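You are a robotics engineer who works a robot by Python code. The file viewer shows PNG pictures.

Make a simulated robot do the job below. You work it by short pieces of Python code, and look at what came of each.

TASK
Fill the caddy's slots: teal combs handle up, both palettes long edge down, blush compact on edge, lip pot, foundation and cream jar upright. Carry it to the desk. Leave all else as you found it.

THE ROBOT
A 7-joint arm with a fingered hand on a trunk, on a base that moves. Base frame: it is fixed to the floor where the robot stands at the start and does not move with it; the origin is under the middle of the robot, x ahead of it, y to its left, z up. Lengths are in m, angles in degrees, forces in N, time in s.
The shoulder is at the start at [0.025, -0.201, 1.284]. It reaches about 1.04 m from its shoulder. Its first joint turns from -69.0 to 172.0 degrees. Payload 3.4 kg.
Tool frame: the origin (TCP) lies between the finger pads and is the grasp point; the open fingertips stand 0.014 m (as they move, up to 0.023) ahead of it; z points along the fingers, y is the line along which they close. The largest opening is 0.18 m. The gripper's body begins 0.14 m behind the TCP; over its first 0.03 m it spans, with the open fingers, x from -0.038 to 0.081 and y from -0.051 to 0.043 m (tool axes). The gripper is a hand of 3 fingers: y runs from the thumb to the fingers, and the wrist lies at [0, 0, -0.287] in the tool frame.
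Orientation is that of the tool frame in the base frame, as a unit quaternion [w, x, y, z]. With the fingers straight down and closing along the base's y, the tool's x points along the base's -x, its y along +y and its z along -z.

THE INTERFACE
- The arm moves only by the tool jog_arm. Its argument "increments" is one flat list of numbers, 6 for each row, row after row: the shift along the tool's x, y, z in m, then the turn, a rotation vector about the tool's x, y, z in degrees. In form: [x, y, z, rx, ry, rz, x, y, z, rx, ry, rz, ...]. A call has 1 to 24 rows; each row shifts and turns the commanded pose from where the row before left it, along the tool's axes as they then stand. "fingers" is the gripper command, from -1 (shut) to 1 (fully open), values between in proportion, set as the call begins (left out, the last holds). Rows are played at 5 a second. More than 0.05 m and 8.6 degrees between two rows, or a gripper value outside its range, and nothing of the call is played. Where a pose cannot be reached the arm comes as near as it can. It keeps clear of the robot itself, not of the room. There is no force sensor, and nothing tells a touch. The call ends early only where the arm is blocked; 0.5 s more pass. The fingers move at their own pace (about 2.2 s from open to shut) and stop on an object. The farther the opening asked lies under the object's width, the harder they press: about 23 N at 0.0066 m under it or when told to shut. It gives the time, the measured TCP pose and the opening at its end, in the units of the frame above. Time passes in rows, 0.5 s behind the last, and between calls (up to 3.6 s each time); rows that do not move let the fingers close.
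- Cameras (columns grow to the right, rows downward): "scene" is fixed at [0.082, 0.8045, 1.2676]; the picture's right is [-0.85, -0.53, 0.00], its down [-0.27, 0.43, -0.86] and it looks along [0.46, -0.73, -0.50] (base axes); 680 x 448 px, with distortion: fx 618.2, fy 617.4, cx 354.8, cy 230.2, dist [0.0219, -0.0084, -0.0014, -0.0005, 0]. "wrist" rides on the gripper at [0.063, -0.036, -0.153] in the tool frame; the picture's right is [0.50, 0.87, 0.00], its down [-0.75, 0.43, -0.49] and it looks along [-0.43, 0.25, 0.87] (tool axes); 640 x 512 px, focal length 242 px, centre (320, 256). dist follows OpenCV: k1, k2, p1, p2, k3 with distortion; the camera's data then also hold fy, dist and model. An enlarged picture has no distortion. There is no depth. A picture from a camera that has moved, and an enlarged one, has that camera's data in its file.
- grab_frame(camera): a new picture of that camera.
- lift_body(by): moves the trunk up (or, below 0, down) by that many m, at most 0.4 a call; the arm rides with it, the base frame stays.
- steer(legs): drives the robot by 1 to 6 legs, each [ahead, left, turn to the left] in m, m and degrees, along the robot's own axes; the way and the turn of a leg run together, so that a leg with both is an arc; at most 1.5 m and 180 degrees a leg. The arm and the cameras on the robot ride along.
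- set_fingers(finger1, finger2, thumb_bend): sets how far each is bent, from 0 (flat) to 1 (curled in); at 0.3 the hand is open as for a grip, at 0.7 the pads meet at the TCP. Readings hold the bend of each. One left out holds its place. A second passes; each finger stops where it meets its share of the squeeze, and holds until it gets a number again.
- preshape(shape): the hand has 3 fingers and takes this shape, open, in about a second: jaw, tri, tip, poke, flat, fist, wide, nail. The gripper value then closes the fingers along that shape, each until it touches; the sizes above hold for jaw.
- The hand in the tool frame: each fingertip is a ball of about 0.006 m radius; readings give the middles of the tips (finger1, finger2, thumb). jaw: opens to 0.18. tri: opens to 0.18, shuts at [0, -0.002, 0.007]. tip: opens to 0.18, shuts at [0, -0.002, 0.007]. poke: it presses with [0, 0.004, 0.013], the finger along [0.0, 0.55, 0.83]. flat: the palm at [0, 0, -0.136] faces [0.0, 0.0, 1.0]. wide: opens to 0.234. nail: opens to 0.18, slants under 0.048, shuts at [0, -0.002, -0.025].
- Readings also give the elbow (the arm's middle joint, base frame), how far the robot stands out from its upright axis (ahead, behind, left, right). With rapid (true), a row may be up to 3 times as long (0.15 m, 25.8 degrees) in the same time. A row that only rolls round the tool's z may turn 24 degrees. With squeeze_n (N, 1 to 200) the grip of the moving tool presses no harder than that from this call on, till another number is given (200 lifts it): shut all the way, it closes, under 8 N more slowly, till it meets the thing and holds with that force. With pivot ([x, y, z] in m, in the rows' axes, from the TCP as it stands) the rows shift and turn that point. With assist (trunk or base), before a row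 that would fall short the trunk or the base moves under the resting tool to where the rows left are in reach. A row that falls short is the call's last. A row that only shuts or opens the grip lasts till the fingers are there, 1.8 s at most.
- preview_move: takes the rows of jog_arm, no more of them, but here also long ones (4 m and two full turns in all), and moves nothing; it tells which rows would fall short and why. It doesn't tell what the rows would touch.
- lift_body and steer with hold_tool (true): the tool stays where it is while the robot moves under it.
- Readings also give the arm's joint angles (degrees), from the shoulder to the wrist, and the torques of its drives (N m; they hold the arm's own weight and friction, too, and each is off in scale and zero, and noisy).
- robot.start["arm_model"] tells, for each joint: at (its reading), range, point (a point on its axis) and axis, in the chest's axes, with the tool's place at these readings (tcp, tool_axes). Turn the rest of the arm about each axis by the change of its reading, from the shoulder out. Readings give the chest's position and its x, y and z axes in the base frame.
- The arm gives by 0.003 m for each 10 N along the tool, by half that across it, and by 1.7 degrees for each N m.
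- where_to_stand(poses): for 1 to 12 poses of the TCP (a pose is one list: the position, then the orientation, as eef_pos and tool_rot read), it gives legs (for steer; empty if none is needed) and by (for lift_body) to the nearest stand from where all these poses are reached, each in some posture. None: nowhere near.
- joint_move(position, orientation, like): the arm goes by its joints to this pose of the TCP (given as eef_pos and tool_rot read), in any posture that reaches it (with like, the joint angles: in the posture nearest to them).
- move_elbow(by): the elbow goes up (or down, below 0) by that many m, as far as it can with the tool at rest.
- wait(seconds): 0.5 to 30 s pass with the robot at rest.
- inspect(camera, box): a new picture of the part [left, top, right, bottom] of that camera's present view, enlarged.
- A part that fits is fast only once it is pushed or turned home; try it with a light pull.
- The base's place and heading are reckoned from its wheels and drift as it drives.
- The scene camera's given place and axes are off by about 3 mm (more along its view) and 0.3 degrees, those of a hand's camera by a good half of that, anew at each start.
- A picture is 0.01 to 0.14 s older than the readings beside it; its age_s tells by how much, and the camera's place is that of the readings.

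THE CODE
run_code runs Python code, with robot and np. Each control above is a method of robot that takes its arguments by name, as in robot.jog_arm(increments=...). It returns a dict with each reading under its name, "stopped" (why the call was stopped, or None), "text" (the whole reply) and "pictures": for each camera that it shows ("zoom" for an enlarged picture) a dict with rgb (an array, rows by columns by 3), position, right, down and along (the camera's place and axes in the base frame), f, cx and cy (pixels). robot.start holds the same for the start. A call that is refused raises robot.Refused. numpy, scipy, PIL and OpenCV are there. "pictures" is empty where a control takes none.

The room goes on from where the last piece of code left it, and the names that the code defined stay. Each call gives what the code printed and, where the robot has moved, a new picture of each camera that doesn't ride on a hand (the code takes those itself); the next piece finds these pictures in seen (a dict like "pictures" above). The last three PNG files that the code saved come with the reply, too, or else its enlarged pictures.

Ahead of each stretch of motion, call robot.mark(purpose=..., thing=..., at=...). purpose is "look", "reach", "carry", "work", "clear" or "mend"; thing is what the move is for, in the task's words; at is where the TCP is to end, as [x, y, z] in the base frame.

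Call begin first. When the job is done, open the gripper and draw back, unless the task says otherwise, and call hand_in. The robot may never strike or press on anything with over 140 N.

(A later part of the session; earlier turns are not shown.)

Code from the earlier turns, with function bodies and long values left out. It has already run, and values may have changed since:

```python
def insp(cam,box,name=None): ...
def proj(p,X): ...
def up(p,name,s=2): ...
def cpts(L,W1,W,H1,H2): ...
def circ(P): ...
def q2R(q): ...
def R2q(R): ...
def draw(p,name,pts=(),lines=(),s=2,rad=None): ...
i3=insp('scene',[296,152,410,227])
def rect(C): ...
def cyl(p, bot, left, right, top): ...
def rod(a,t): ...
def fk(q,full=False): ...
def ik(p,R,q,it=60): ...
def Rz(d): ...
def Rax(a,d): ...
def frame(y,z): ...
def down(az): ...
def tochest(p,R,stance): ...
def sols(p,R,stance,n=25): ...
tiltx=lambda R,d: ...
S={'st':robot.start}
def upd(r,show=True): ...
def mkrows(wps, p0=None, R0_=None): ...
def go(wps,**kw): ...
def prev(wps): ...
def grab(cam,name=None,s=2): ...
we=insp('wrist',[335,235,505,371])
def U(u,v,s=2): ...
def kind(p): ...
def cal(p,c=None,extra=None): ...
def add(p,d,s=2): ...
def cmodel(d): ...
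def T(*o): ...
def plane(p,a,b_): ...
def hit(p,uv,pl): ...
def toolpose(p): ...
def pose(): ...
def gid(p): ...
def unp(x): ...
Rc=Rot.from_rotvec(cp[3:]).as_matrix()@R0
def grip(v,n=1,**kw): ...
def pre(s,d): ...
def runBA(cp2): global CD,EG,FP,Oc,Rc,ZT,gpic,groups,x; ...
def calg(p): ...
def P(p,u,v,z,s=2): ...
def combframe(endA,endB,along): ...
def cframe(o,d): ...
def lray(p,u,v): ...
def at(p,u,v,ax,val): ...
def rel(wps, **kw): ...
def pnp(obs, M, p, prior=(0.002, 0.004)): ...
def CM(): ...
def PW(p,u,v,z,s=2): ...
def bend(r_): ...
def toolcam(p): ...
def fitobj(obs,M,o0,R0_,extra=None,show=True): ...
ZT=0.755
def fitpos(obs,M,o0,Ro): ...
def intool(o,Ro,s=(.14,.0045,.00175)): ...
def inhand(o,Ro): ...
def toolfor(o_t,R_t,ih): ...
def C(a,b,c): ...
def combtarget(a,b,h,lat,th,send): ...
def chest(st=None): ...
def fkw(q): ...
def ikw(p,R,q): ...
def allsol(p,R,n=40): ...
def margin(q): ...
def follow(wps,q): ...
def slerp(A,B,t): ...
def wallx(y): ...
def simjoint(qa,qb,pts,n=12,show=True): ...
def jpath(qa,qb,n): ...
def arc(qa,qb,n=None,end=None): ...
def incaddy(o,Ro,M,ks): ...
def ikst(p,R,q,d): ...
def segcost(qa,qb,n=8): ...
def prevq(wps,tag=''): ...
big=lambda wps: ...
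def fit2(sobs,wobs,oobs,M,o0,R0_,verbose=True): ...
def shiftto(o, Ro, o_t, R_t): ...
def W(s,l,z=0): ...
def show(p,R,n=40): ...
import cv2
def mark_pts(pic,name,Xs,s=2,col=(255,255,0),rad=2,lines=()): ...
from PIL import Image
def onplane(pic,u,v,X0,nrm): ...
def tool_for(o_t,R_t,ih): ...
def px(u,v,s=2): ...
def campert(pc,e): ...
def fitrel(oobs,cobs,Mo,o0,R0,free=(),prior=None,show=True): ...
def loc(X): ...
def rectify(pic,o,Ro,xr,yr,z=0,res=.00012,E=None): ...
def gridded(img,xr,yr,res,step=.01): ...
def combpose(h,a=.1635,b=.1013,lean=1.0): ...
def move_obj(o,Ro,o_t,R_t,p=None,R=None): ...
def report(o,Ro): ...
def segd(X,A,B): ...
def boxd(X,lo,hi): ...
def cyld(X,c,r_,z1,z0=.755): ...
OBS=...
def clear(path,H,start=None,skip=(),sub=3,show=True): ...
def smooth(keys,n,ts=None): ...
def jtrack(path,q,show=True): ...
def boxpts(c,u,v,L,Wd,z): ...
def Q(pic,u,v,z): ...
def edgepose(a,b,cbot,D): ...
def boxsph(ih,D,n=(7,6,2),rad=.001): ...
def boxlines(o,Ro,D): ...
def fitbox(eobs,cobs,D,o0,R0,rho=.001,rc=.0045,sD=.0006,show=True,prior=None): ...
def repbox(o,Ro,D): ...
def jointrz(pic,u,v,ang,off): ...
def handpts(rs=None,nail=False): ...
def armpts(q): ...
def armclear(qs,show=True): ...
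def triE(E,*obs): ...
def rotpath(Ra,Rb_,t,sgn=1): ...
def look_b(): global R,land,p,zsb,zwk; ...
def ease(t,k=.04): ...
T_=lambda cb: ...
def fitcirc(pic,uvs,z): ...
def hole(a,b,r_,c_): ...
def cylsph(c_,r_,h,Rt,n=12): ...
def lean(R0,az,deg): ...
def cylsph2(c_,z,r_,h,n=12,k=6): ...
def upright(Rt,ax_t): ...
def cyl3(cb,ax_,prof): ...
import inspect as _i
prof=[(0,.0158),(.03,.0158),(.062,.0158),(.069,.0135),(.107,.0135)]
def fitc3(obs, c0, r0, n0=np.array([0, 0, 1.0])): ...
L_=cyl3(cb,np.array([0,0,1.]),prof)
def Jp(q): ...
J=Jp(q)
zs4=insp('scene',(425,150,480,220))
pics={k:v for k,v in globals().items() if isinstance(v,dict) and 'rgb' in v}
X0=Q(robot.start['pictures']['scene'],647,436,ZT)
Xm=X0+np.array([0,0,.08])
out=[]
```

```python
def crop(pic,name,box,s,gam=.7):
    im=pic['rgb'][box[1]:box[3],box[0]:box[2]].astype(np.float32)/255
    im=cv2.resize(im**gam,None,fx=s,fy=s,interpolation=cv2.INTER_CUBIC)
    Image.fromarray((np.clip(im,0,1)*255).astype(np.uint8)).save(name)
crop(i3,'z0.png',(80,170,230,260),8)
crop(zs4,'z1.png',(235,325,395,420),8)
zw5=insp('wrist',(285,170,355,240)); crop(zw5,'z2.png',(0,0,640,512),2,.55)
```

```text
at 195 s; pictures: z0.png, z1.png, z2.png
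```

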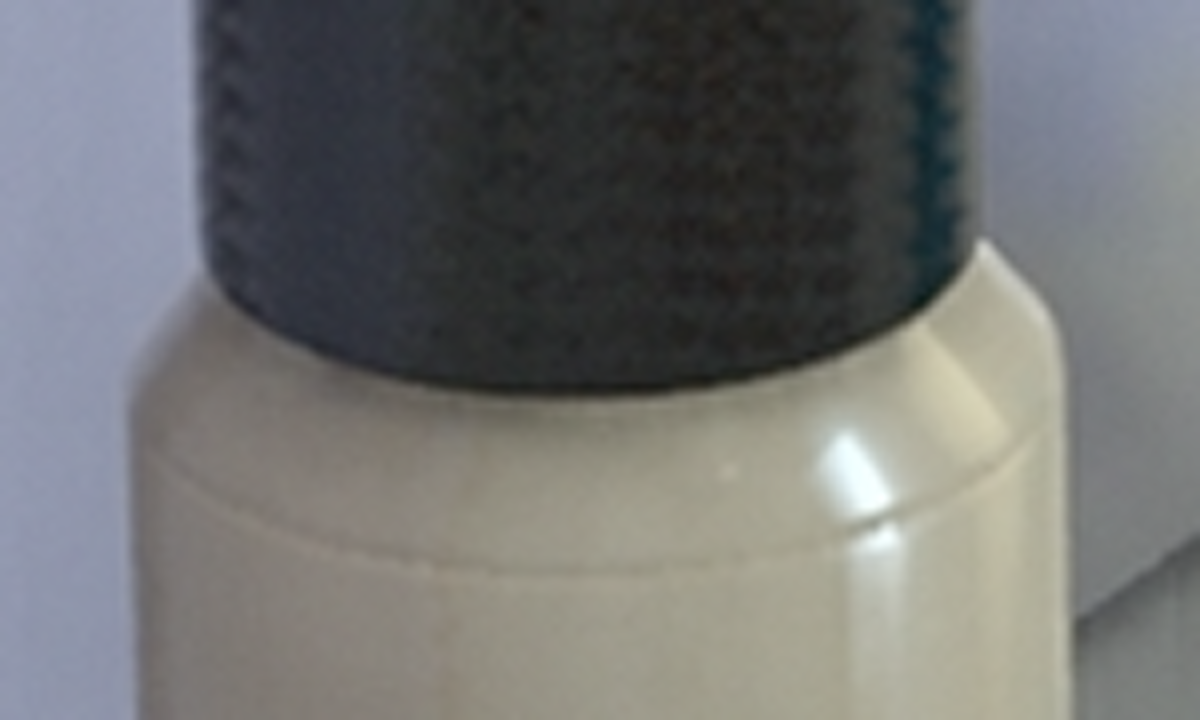

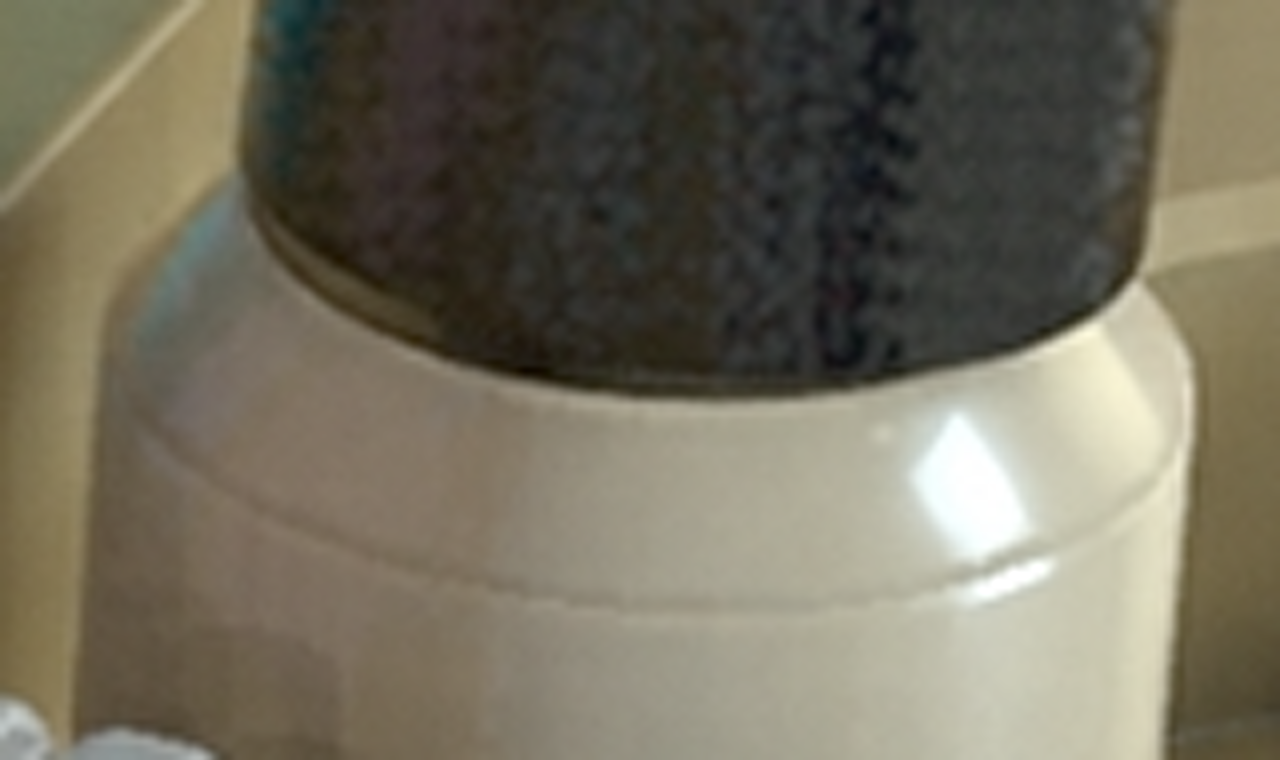

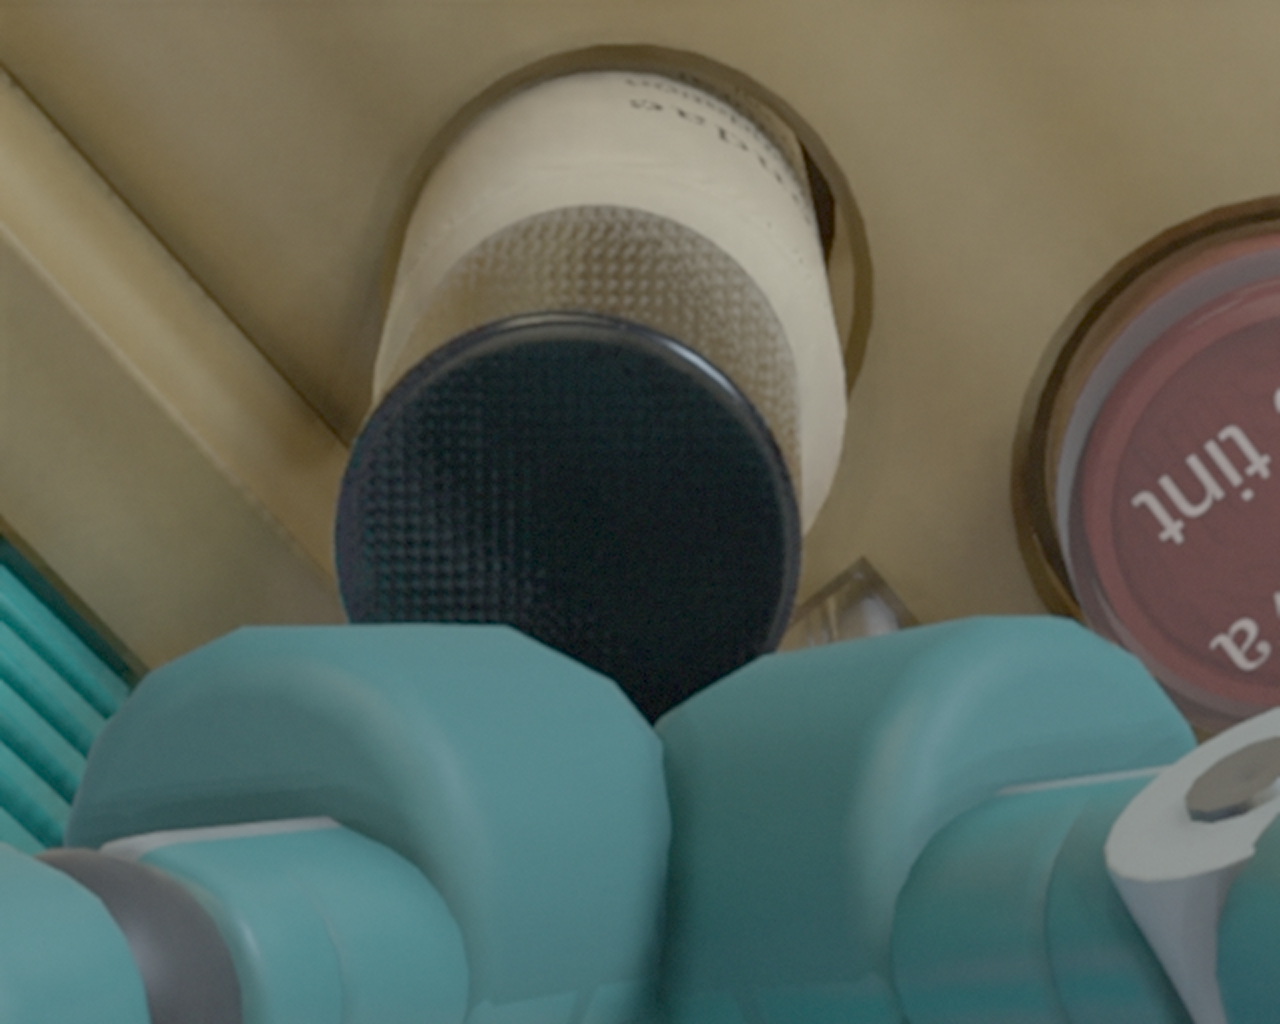

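```python
p,R=pose(); tq0=np.array(S['st']['joint torques'])
z0=.9151
W=[(Rc@np.array([.0058,-.0012,.885-z0]),None,.012),(Rc@np.array([.0058,-.0012,.8788-z0]),None,.003),(Rc@np.array([.0012,-.0004,.877-z0]),None,.0017),(Rc@np.array([.0008,-.0004,.871-z0]),None,.002)]
robot.mark(purpose='mend',thing='foundation cap',at=[float(x) for x in p+W[-1][0]])
r=rel(W)
dt=np.array(r['joint torques'])-tq0; print(r['fingertips'],dt,'Fz',-(J[2]@dt)/(J[2]@J[2]))
zs6=insp('scene',(425,150,480,220)); zw6=insp('wrist',(250,160,390,300))
p,R=pose(); tips=[p+R@np.array(t) for t in r['fingertips']]; print([loc(t)*1000 for t in tips])
mark_pts(zs6,'z0.png',tips,s=2,lines=L_); mark_pts(zw6,'z1.png',tips,s=2,lines=L_+[hole(.1417,.0565,.0175,.0315),hole(.0969,.0257,.0195,.0315)])
crop(zs6,'z2.png',(235,325,395,420),8)
```

```text
t 197.8 stop None pos [0.4085, 0.0089, 0.88] w 0.0 bend [0.71, 0.7, 0.71] q [76.3, 56.4, -90.9, 118.0, 76.1, -82.3, -50.1]
  err mm [ 0.939 -0.083 10.391] deg [ 0.051 -0.436  0.074]
[[0.0008, 0.0042, 0.0069], [-0.0065, 0.002, 0.007], [0.0, -0.0033, 0.0059]] [-9.58 -0.28 -6.05 -0.93  0.79  0.69 -0.03] Fz 18.278555529525224
[array([138.167,  56.059, 115.513]), array([137.808,  63.675, 115.476]), array([144.973,  59.305, 116.531])]
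at 198 s; pictures: scene, z0.png, z1.png, z2.png
```

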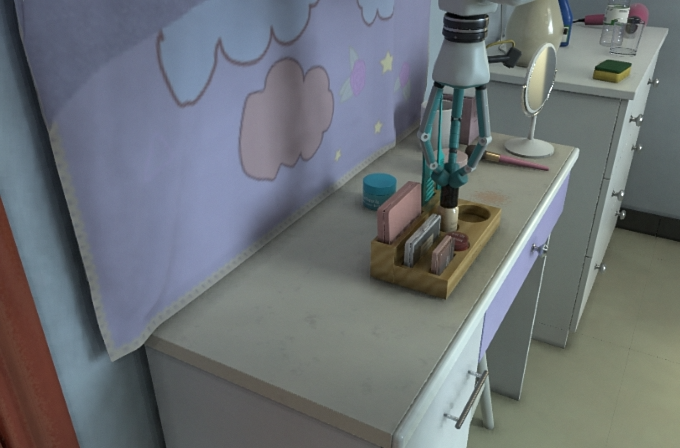

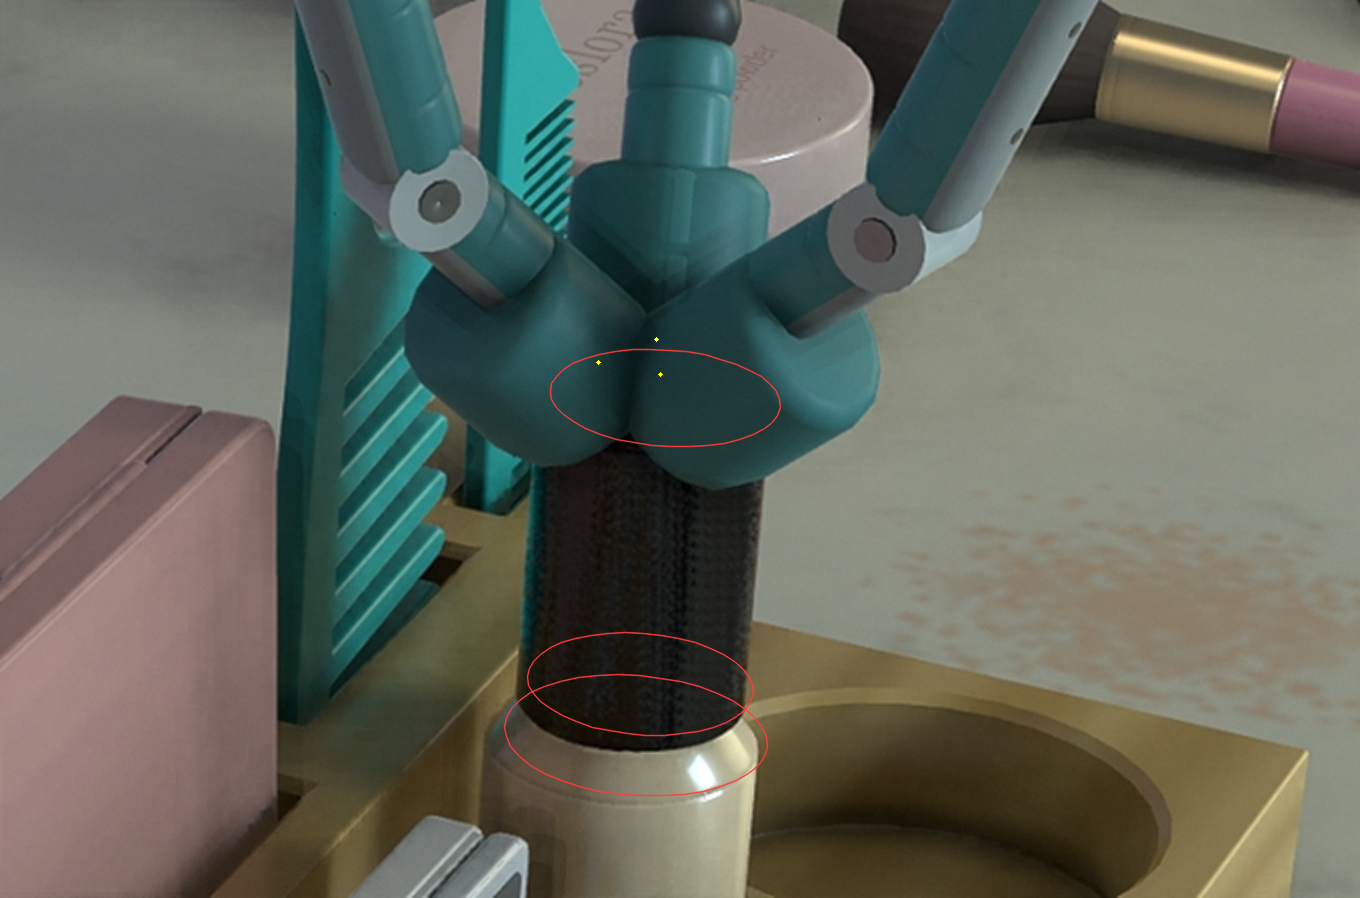

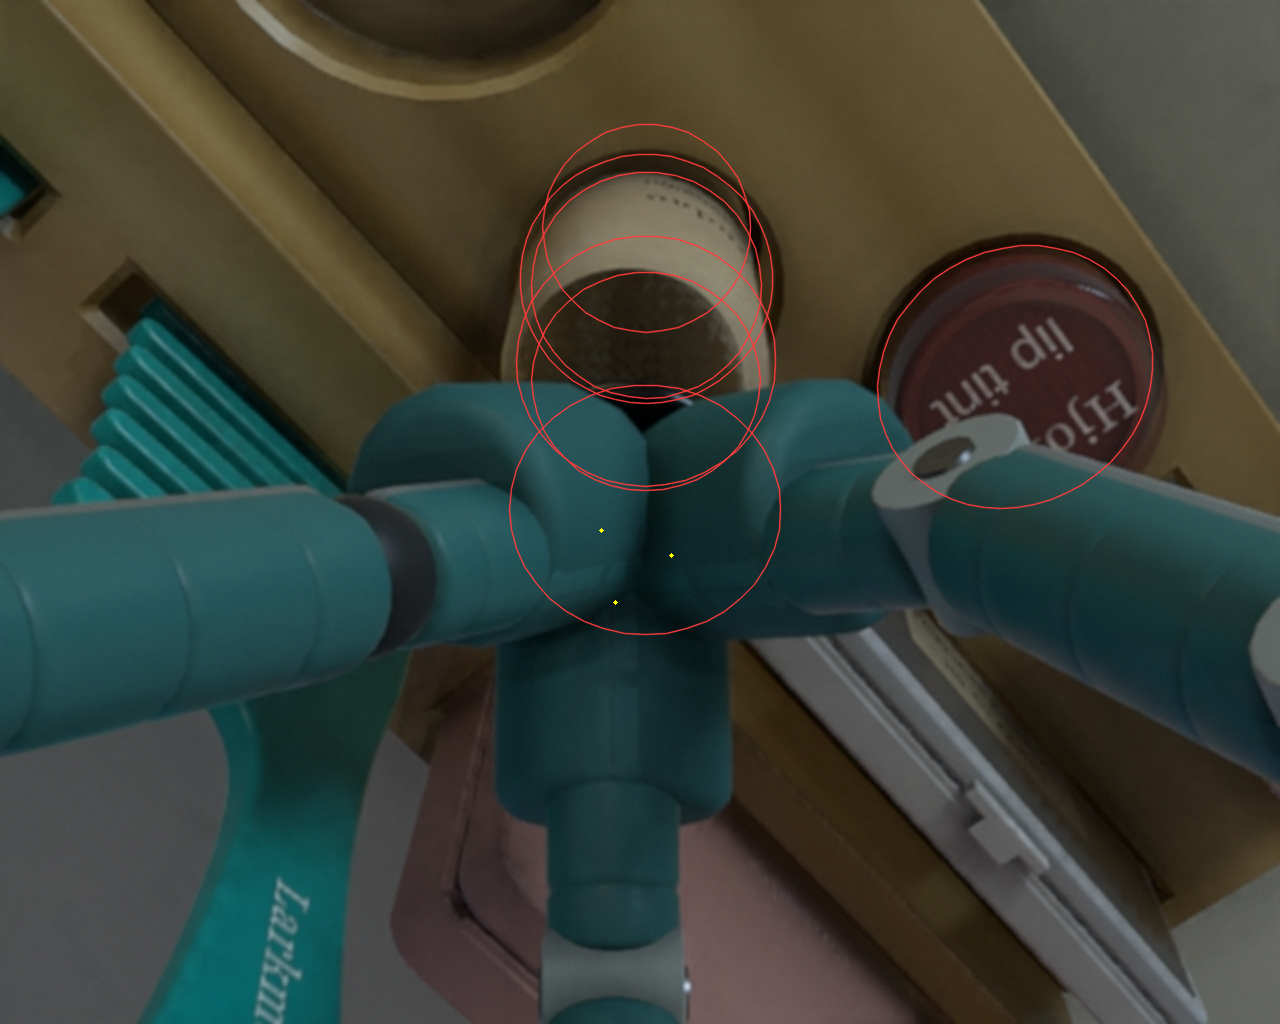

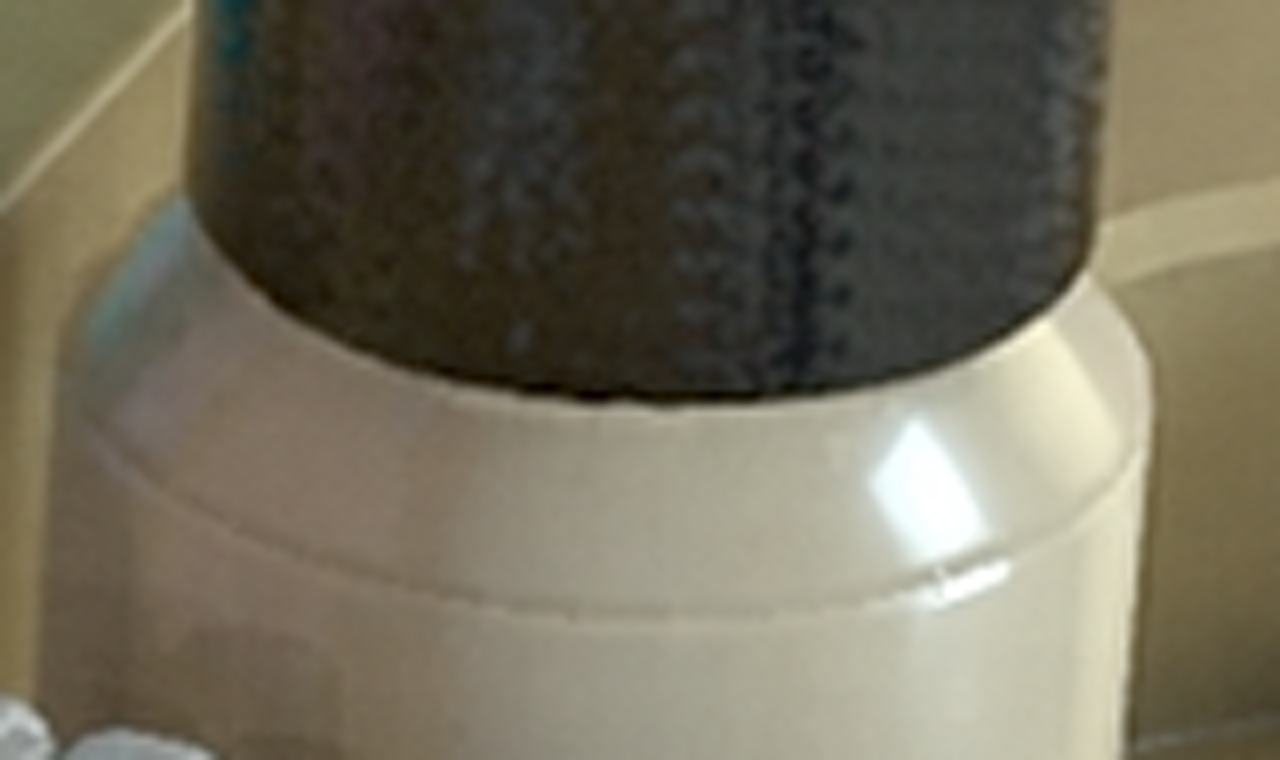

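```python
p,R=pose()
W=[((0,0,.012),None,.004),((0,0,.03),None,.018),((0,0,.09),None,.03),((0,0,.125),None,.035)]
clear([(p+np.array(w[0])-[0,0,.009],R) for w in W[1:]],handpts([.006]*3),start=(p+[0,0,.003],R))
robot.mark(purpose='clear',thing='foundation',at=[float(x) for x in p+np.array([0,0,.116])])
r=rel(W)
zs7=insp('scene',(425,150,480,220)); zw7=insp('wrist',(270,130,370,230))
mark_pts(zs7,'z0.png',[],s=2,lines=L_); 
crop(zs7,'z1.png',(235,325,395,420),8)
w=grab('wrist','w0.png')
```

```text
{'tail': (15, 0, 41), 'wide': (12, 1, 27), 'pink': (30, 0, 34), 'navy': (55, 0, 35), 'found': (6, 0, 17)}
t 199.7 stop None pos [0.407, 0.0058, 0.996] w 0.0 bend [0.71, 0.7, 0.71] q [85.9, 57.8, -84.2, 121.3, 88.2, -92.9, -49.4]
  err mm [-1.563 -0.538 -9.314] deg [ 0.031  0.447 -0.027]
at 200 s; pictures: scene, z0.png, z1.png, w0.png
```

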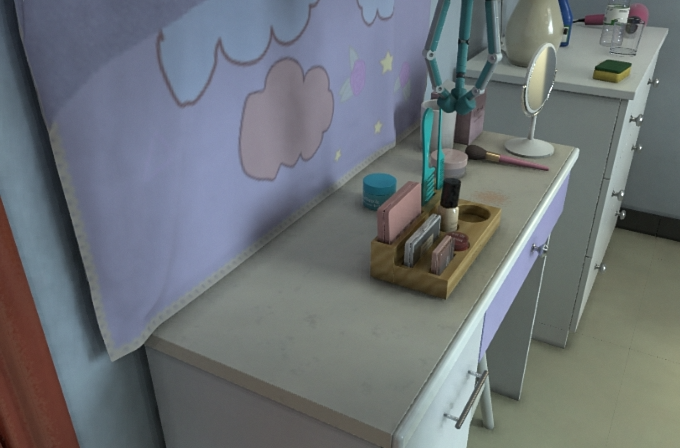

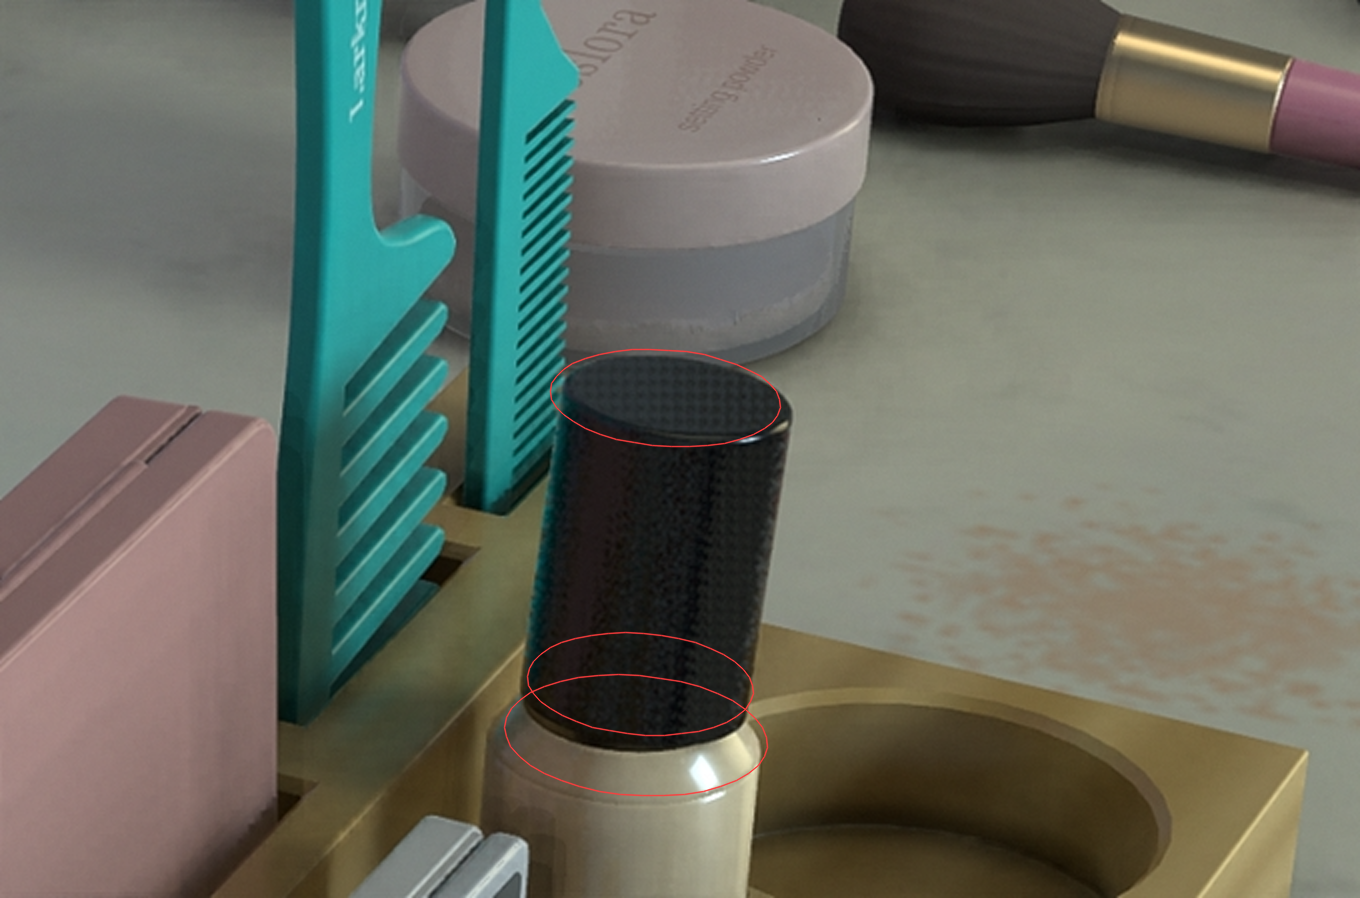

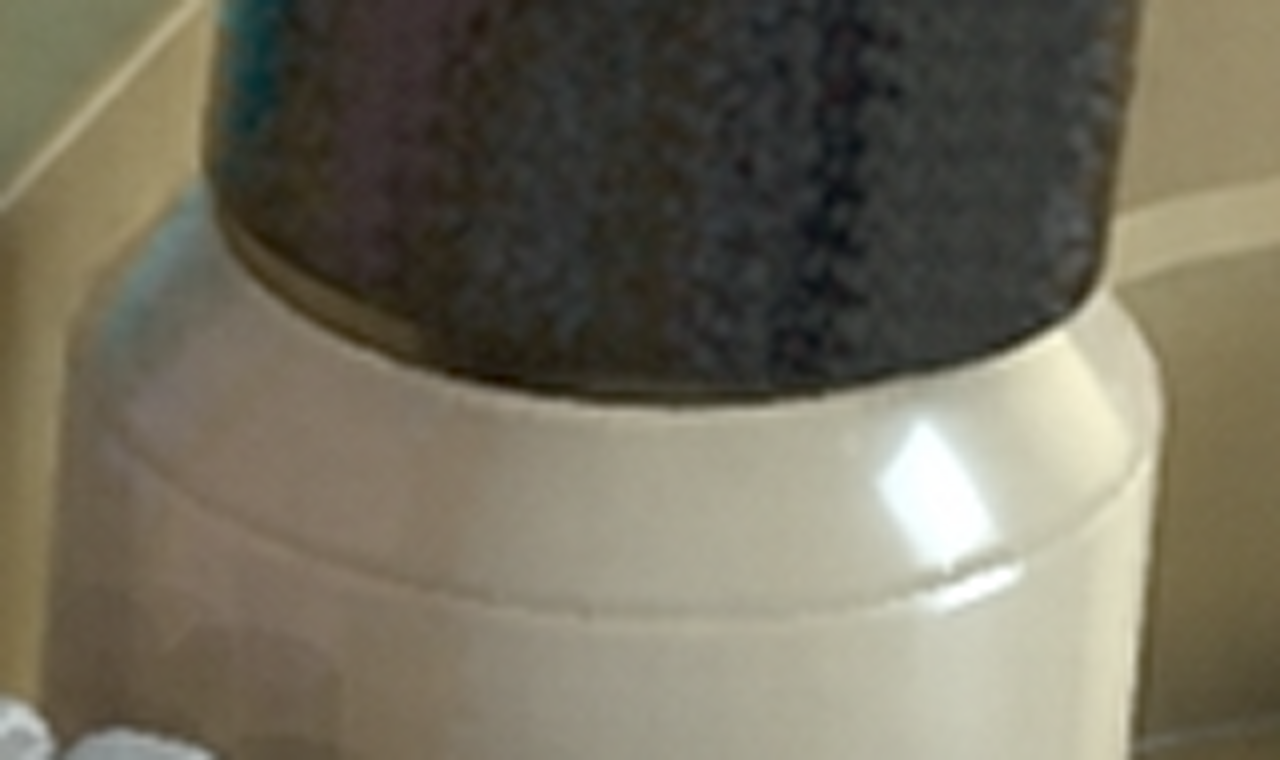

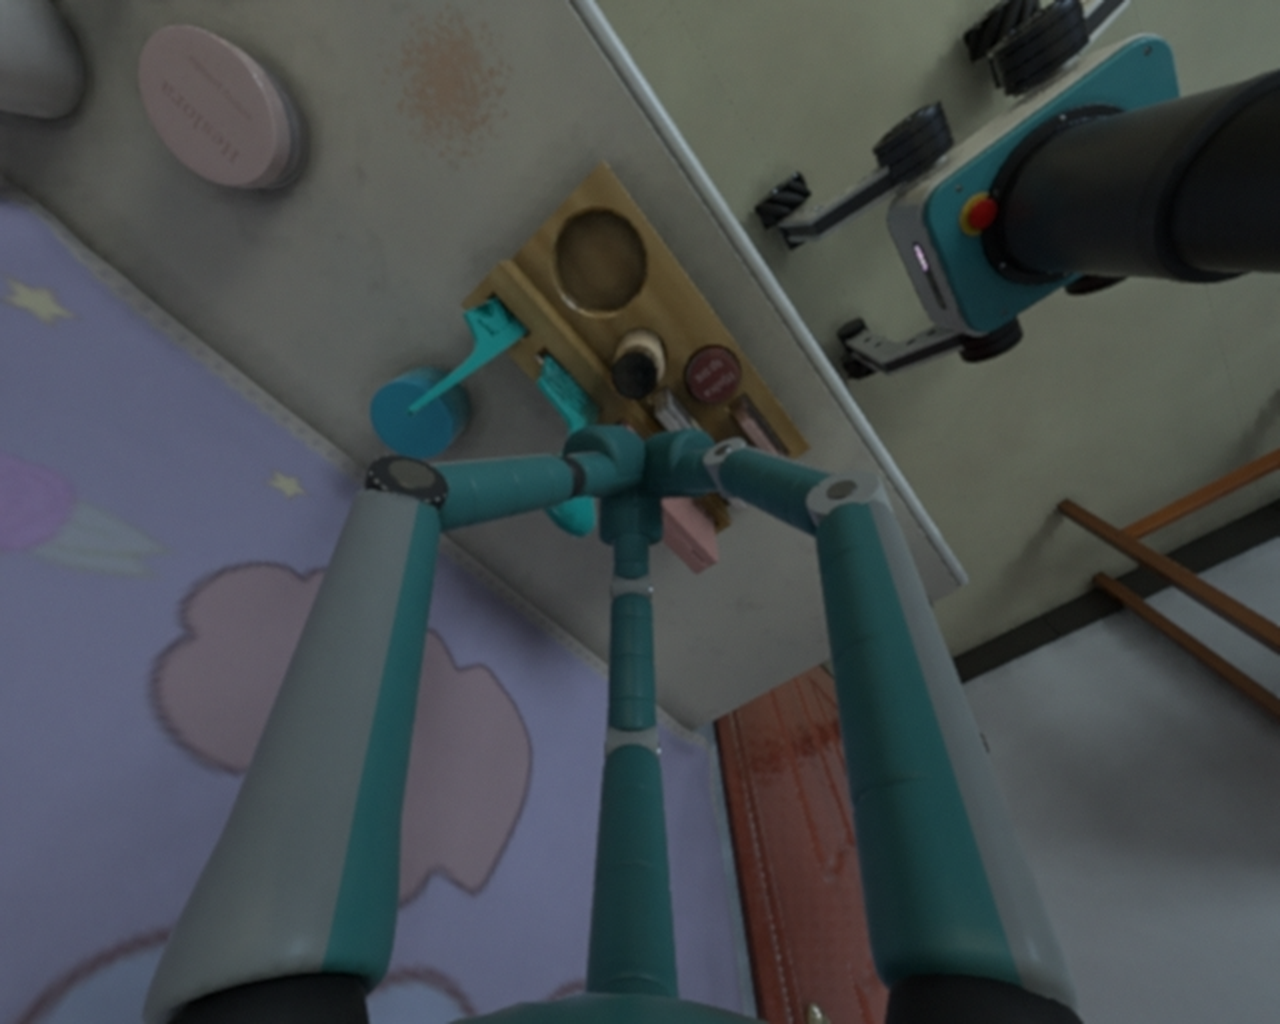

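```python
cF=C(.1415,.0575,0)[:2]; cCap=C(.1455,.056,0)[:2]
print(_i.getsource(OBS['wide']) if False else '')
res=[]
for phi in range(98,126,3):
  for ld,laz in [(0,0),(2,183),(3,183),(4,183),(3,213),(3,243),(3,153),(5,213)]:
    Rj=lean(down(phi),laz,ld)
    cen=C(.2029,.0396,.041); pj=cen-Rj@np.array([0,0,.007])
    out={}
    for rr in (.0355,.0405):
        cl=clear([(pj+[0,0,.06],Rj),(pj,Rj)],handpts([rr]*3),start=(pj+[0,0,.12],Rj),skip=('cream','front','table'),show=False)
        for k,v in cl.items(): out[k]=min(out.get(k,1),v[0])
    res.append((round(min(out.values())*1000,1),phi,ld,laz,{k:round(v*1000) for k,v in out.items() if v<.02}))
res.sort(key=lambda x:-x[0])
for x in res[:12]: print(x)
print([x for x in res if x[2]==0][:3])
```

```text
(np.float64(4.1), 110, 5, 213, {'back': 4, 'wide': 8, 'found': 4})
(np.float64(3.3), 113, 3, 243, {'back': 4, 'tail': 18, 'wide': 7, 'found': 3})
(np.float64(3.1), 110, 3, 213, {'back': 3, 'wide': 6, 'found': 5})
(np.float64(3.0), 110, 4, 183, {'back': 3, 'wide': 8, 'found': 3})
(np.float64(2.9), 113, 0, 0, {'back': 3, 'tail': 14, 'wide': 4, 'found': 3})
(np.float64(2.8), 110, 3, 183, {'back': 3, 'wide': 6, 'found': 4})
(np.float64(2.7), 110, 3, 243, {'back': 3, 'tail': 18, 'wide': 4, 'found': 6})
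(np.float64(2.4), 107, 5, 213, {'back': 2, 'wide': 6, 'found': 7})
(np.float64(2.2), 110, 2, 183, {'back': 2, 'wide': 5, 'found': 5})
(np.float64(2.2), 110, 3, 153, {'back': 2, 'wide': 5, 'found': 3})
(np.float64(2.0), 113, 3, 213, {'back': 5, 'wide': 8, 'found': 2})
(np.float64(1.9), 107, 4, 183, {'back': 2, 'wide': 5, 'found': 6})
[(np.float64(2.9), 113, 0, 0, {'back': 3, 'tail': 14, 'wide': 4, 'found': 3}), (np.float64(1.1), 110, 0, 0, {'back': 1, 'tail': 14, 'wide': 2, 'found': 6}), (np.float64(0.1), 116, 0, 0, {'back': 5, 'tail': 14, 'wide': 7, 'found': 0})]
at 200 s; pictures: none, as the robot has not moved
```

```python
Rj=lean(down(111),225,3)
cJ=np.array([.566,-.055]); pg=np.r_[cJ,ZT+.0275]-Rj@np.array([0,0,.007]); print(pg)
p,R=pose()
Rm=lean(down(111),200,7)
path=[(p+[.012,-.002,.009],slerp(R,Rm,.15),.05),(p+[.04,-.01,.015],slerp(R,Rm,.4),.05),(np.array([.485,-.02,1.01]),slerp(R,Rm,.7),.05),(np.array([.52,-.036,.998]),Rm,.05),(np.array([.547,-.048,.968]),Rm,.05),(np.array([.561,-.054,.925]),slerp(Rm,Rj,.3),.05),(np.array([.5655,-.0553,.88]),slerp(Rm,Rj,.65),.05),(pg+[0,0,.06],slerp(Rm,Rj,.9),.05),(pg+[0,0,.042],Rj,.05)]
for rr in (.006,.03,.05): clear(path,handpts([rr]*3))
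qs=jtrack(path+[(pg,Rj)],np.array(S['st']['joint angles'])); armclear(qs)
```

```text
[ 0.566 -0.055  0.789]
{'tail': (32, 6, 5), 'wide': (19, 1, 35), 'wall': (36, 8, 57), 'cream': (13, 8, 17)}
{'back': (52, 8, 11), 'tail': (25, 6, 5), 'wide': (16, 3, 17), 'wall': (36, 8, 57), 'cream': (12, 8, 17)}
{'back': (36, 8, 15), 'tail': (18, 1, 53), 'wide': (11, 3, 17), 'wall': (36, 8, 57), 'cream': (20, 8, 17)}
[0.419 0.005 1.005] [ 87.  57. -84. 119.  88. -93. -51.] 0 dq 2
[ 0.447 -0.003  1.011] [ 87.  56. -83. 115.  88. -92. -54.] 0 dq 4
[ 0.485 -0.02   1.01 ] [ 87.  55. -83. 109.  86. -90. -58.] 0 dq 7
[ 0.52  -0.036  0.998] [ 85.  54. -83. 102.  84. -87. -63.] 0 dq 6
[ 0.547 -0.048  0.968] [ 83.  51. -84.  95.  82. -84. -67.] 0 dq 7
[ 0.561 -0.054  0.925] [ 81.  48. -86.  89.  81. -81. -70.] 0 dq 6
[ 0.566 -0.055  0.88 ] [ 78.  46. -87.  83.  81. -78. -72.] 0 dq 5
[ 0.566 -0.055  0.849] [ 76.  44. -88.  80.  80. -76. -74.] 0 dq 4
[ 0.566 -0.055  0.831] [ 74.  43. -88.  78.  80. -75. -75.] 0 dq 2
[ 0.566 -0.055  0.789] [ 71.  41. -89.  74.  79. -71. -76.] 0 dq 4
arm {'tail': (69, 9, 8), 'wide': (55, 9, 9), 'wall': (49, 8, 11)}
at 200 s; pictures: none, as the robot has not moved
```

```python
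robot.mark(purpose='reach',thing='cream jar',at=[float(x) for x in pg])
r=go(path,fingers=-.04)
print(r['fingertips'])
wj=grab('wrist'); zwj=insp('wrist',(220,150,420,310)); zsj=insp('scene',(340,130,430,220))
LJ=cyl3(np.r_[cJ,ZT],np.array([0,0,1.]),[(0,.03),(.0326,.03),(.05,.03)])
p,R=pose(); tips=[p+R@np.array(t) for t in r['fingertips']]
mark_pts(zwj,'z0.png',tips,lines=LJ); mark_pts(zsj,'z1.png',tips,lines=LJ)
```

```text
t 202.3 stop None pos [0.5648, -0.0549, 0.831] w 0.0861 bend [0.51, 0.51, 0.51] q [75.0, 43.3, -88.6, 79.5, 80.2, -75.8, -73.8]
  err mm [ 1.449 -1.295 -0.324] deg [-0.11   0.117  0.01 ]
[[0.0419, 0.0247, 0.0078], [-0.0435, 0.0243, 0.0089], [0.0002, -0.0494, 0.0071]]
at 202 s; pictures: scene, z0.png, z1.png
```

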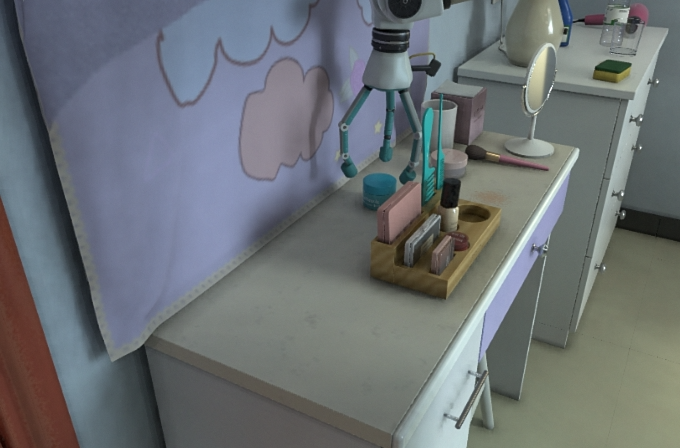

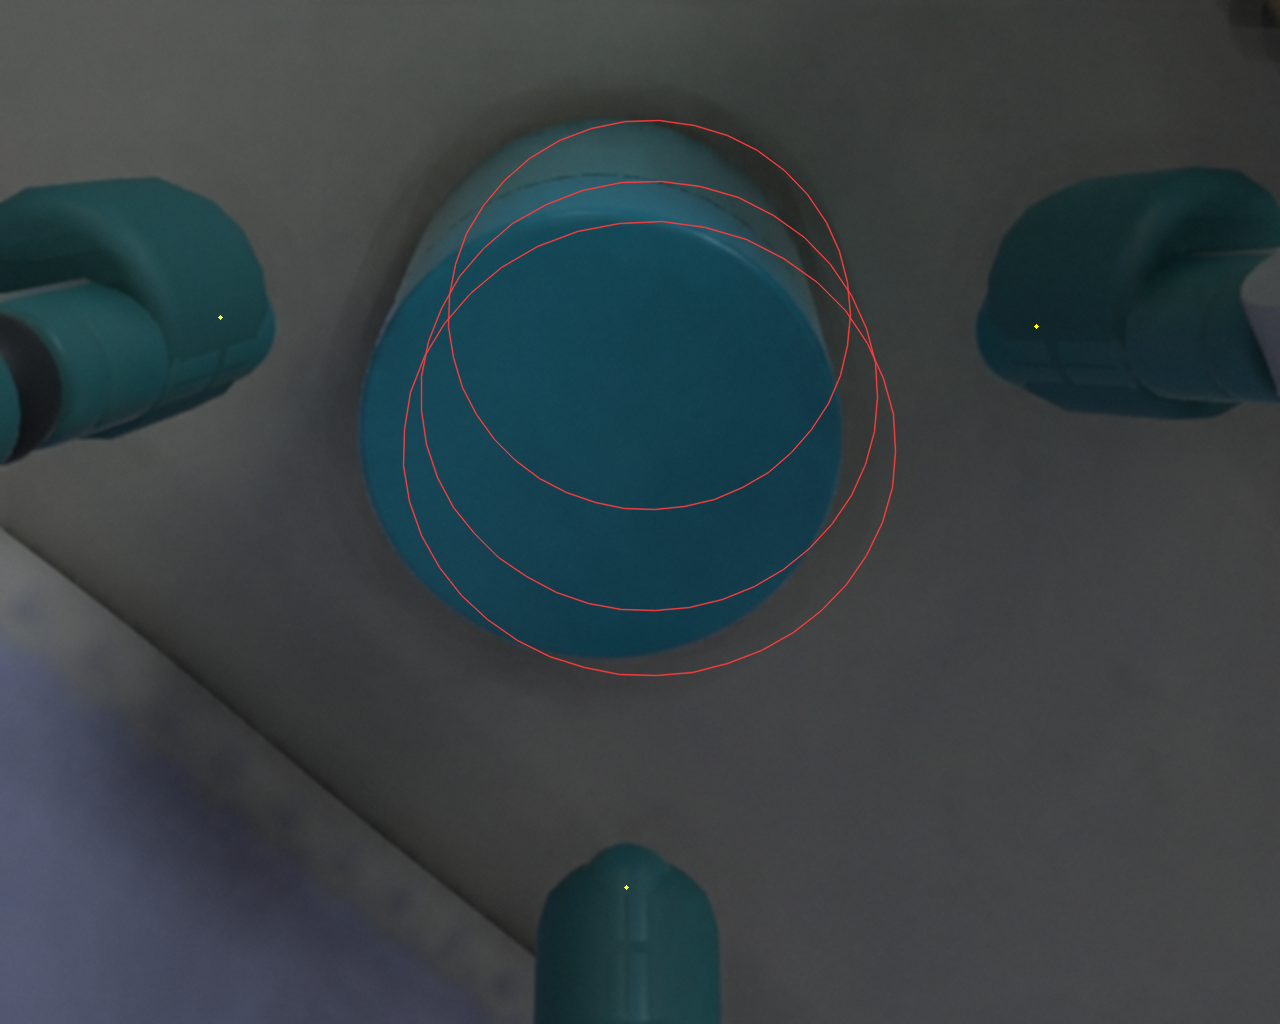

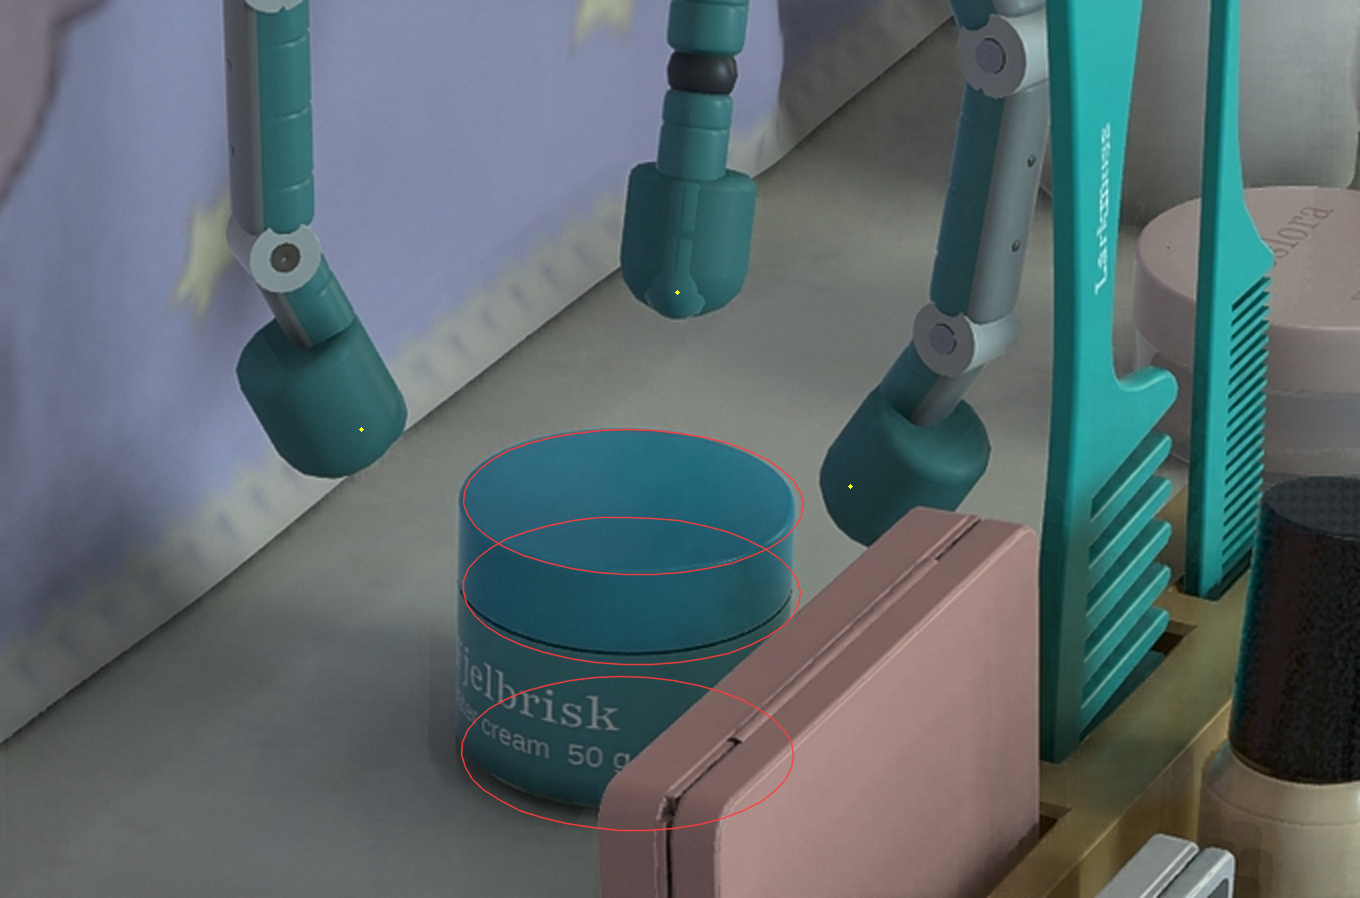

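```python
tw=[(360,430),(385,325),(450,255),(520,218),(610,208),(700,228),(780,280),(833,375),(841,440),(815,535),(750,610),(680,647),(600,658),(520,643),(440,590),(385,520)]
ts=[(460,500),(490,462),(550,437),(630,429),(710,440),(770,468),(795,502),(770,545),(710,566),(630,574),(550,564),(490,540)]
x,e=fitc3([(zwj,tw),(zsj,ts)],np.r_[cJ,.804],.0295); print(x*1000,e); xt=x
sw=[(440,238),(490,200),(540,180),(600,174),(660,183),(720,208),(770,248)]
ss=[(462,594),(490,621),(550,645),(630,654),(710,644),(760,622),(791,592)]
x,e=fitc3([(zwj,sw),(zsj,ss)],np.r_[cJ,.788],.0295); print(x*1000,e); xs_=x
bw=[(480,165),(540,130),(610,119),(670,130),(730,170)]; bs=[(470,766),(500,786),(550,800),(595,805)]
x,e=fitc3([(zwj,bw),(zsj,bs)],np.r_[cJ,.757],.028); print(x*1000,e)
p,R=pose(); print(p, R.T@(xt[:3]-p))
```

```text
[569.701 -59.512 802.237  29.753] [ 0.04  0.19 -0.13 -0.01 -0.25 -0.21  0.01 -0.34 -0.4  -0.37 -0.06  0.4   0.46  0.35 -0.53 -0.37  0.   -0.74  0.14  0.69  0.42 -0.31 -0.02  0.68  0.2   0.27
  0.04 -0.09  0.08]
[570.208 -59.584 786.481  29.583] [-0.11  0.05  0.14 -0.03 -0.14 -0.1  -0.05 -0.01 -0.14  0.13  0.23 -0.04 -0.48  0.56  0.02]
[571.209 -59.166 756.232  30.015] [-0.43  0.11  0.39  0.44 -0.39 -0.03  0.5   0.01 -0.41  0.6 ]
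[ 0.567 -0.057  0.831] [ 0.    -0.004  0.029]
at 202 s; pictures: none, as the robot has not moved
```

```python
cJ=np.array([.5699,-.0595]); pg=np.r_[cJ,ZT+.0265]-Rj@np.array([0,0,.007])
p,R=pose()
r=go([(pg+[0,0,.028],Rj,.02),(pg+[0,0,.008],Rj,.02),(pg,Rj,.008)],fingers=-.15)
r=grip((.0592-.0055)/.09-1,n=2,squeeze_n=20)
zwj=insp('wrist',(220,160,420,330)); zsj=insp('scene',(340,150,420,225))
LJ=cyl3(np.r_[cJ,ZT],np.array([0,0,1.]),[(0.001,.0296),(.0315,.0296),(.0472,.0296)])
p,R=pose(); tips=[p+R@np.array(t) for t in r['fingertips']]; print(tips)
mark_pts(zwj,'z0.png',tips,lines=LJ); mark_pts(zsj,'z1.png',tips,lines=LJ)
```

```text
t 203.4 stop None pos [0.5688, -0.0598, 0.7893] w 0.076 bend [0.53, 0.53, 0.53] q [72.2, 41.1, -90.1, 74.6, 79.6, -71.5, -76.0]
  err mm [-2.423  0.033  1.071] deg [-0.085  0.154  0.081]
t 205.1 stop None pos [0.5687, -0.0593, 0.7886] w 0.0559 bend [0.58, 0.58, 0.58] q [72.2, 41.1, -90.1, 74.6, 79.6, -71.5, -75.9]
  tips [[0.0291, 0.0167, 0.0074], [-0.0303, 0.0176, 0.0073], [-0.0001, -0.0322, 0.0073]]
[array([ 0.534, -0.054,  0.781]), array([ 0.589, -0.032,  0.783]), array([ 0.579, -0.09 ,  0.781])]
at 205 s; pictures: scene, z0.png, z1.png
```

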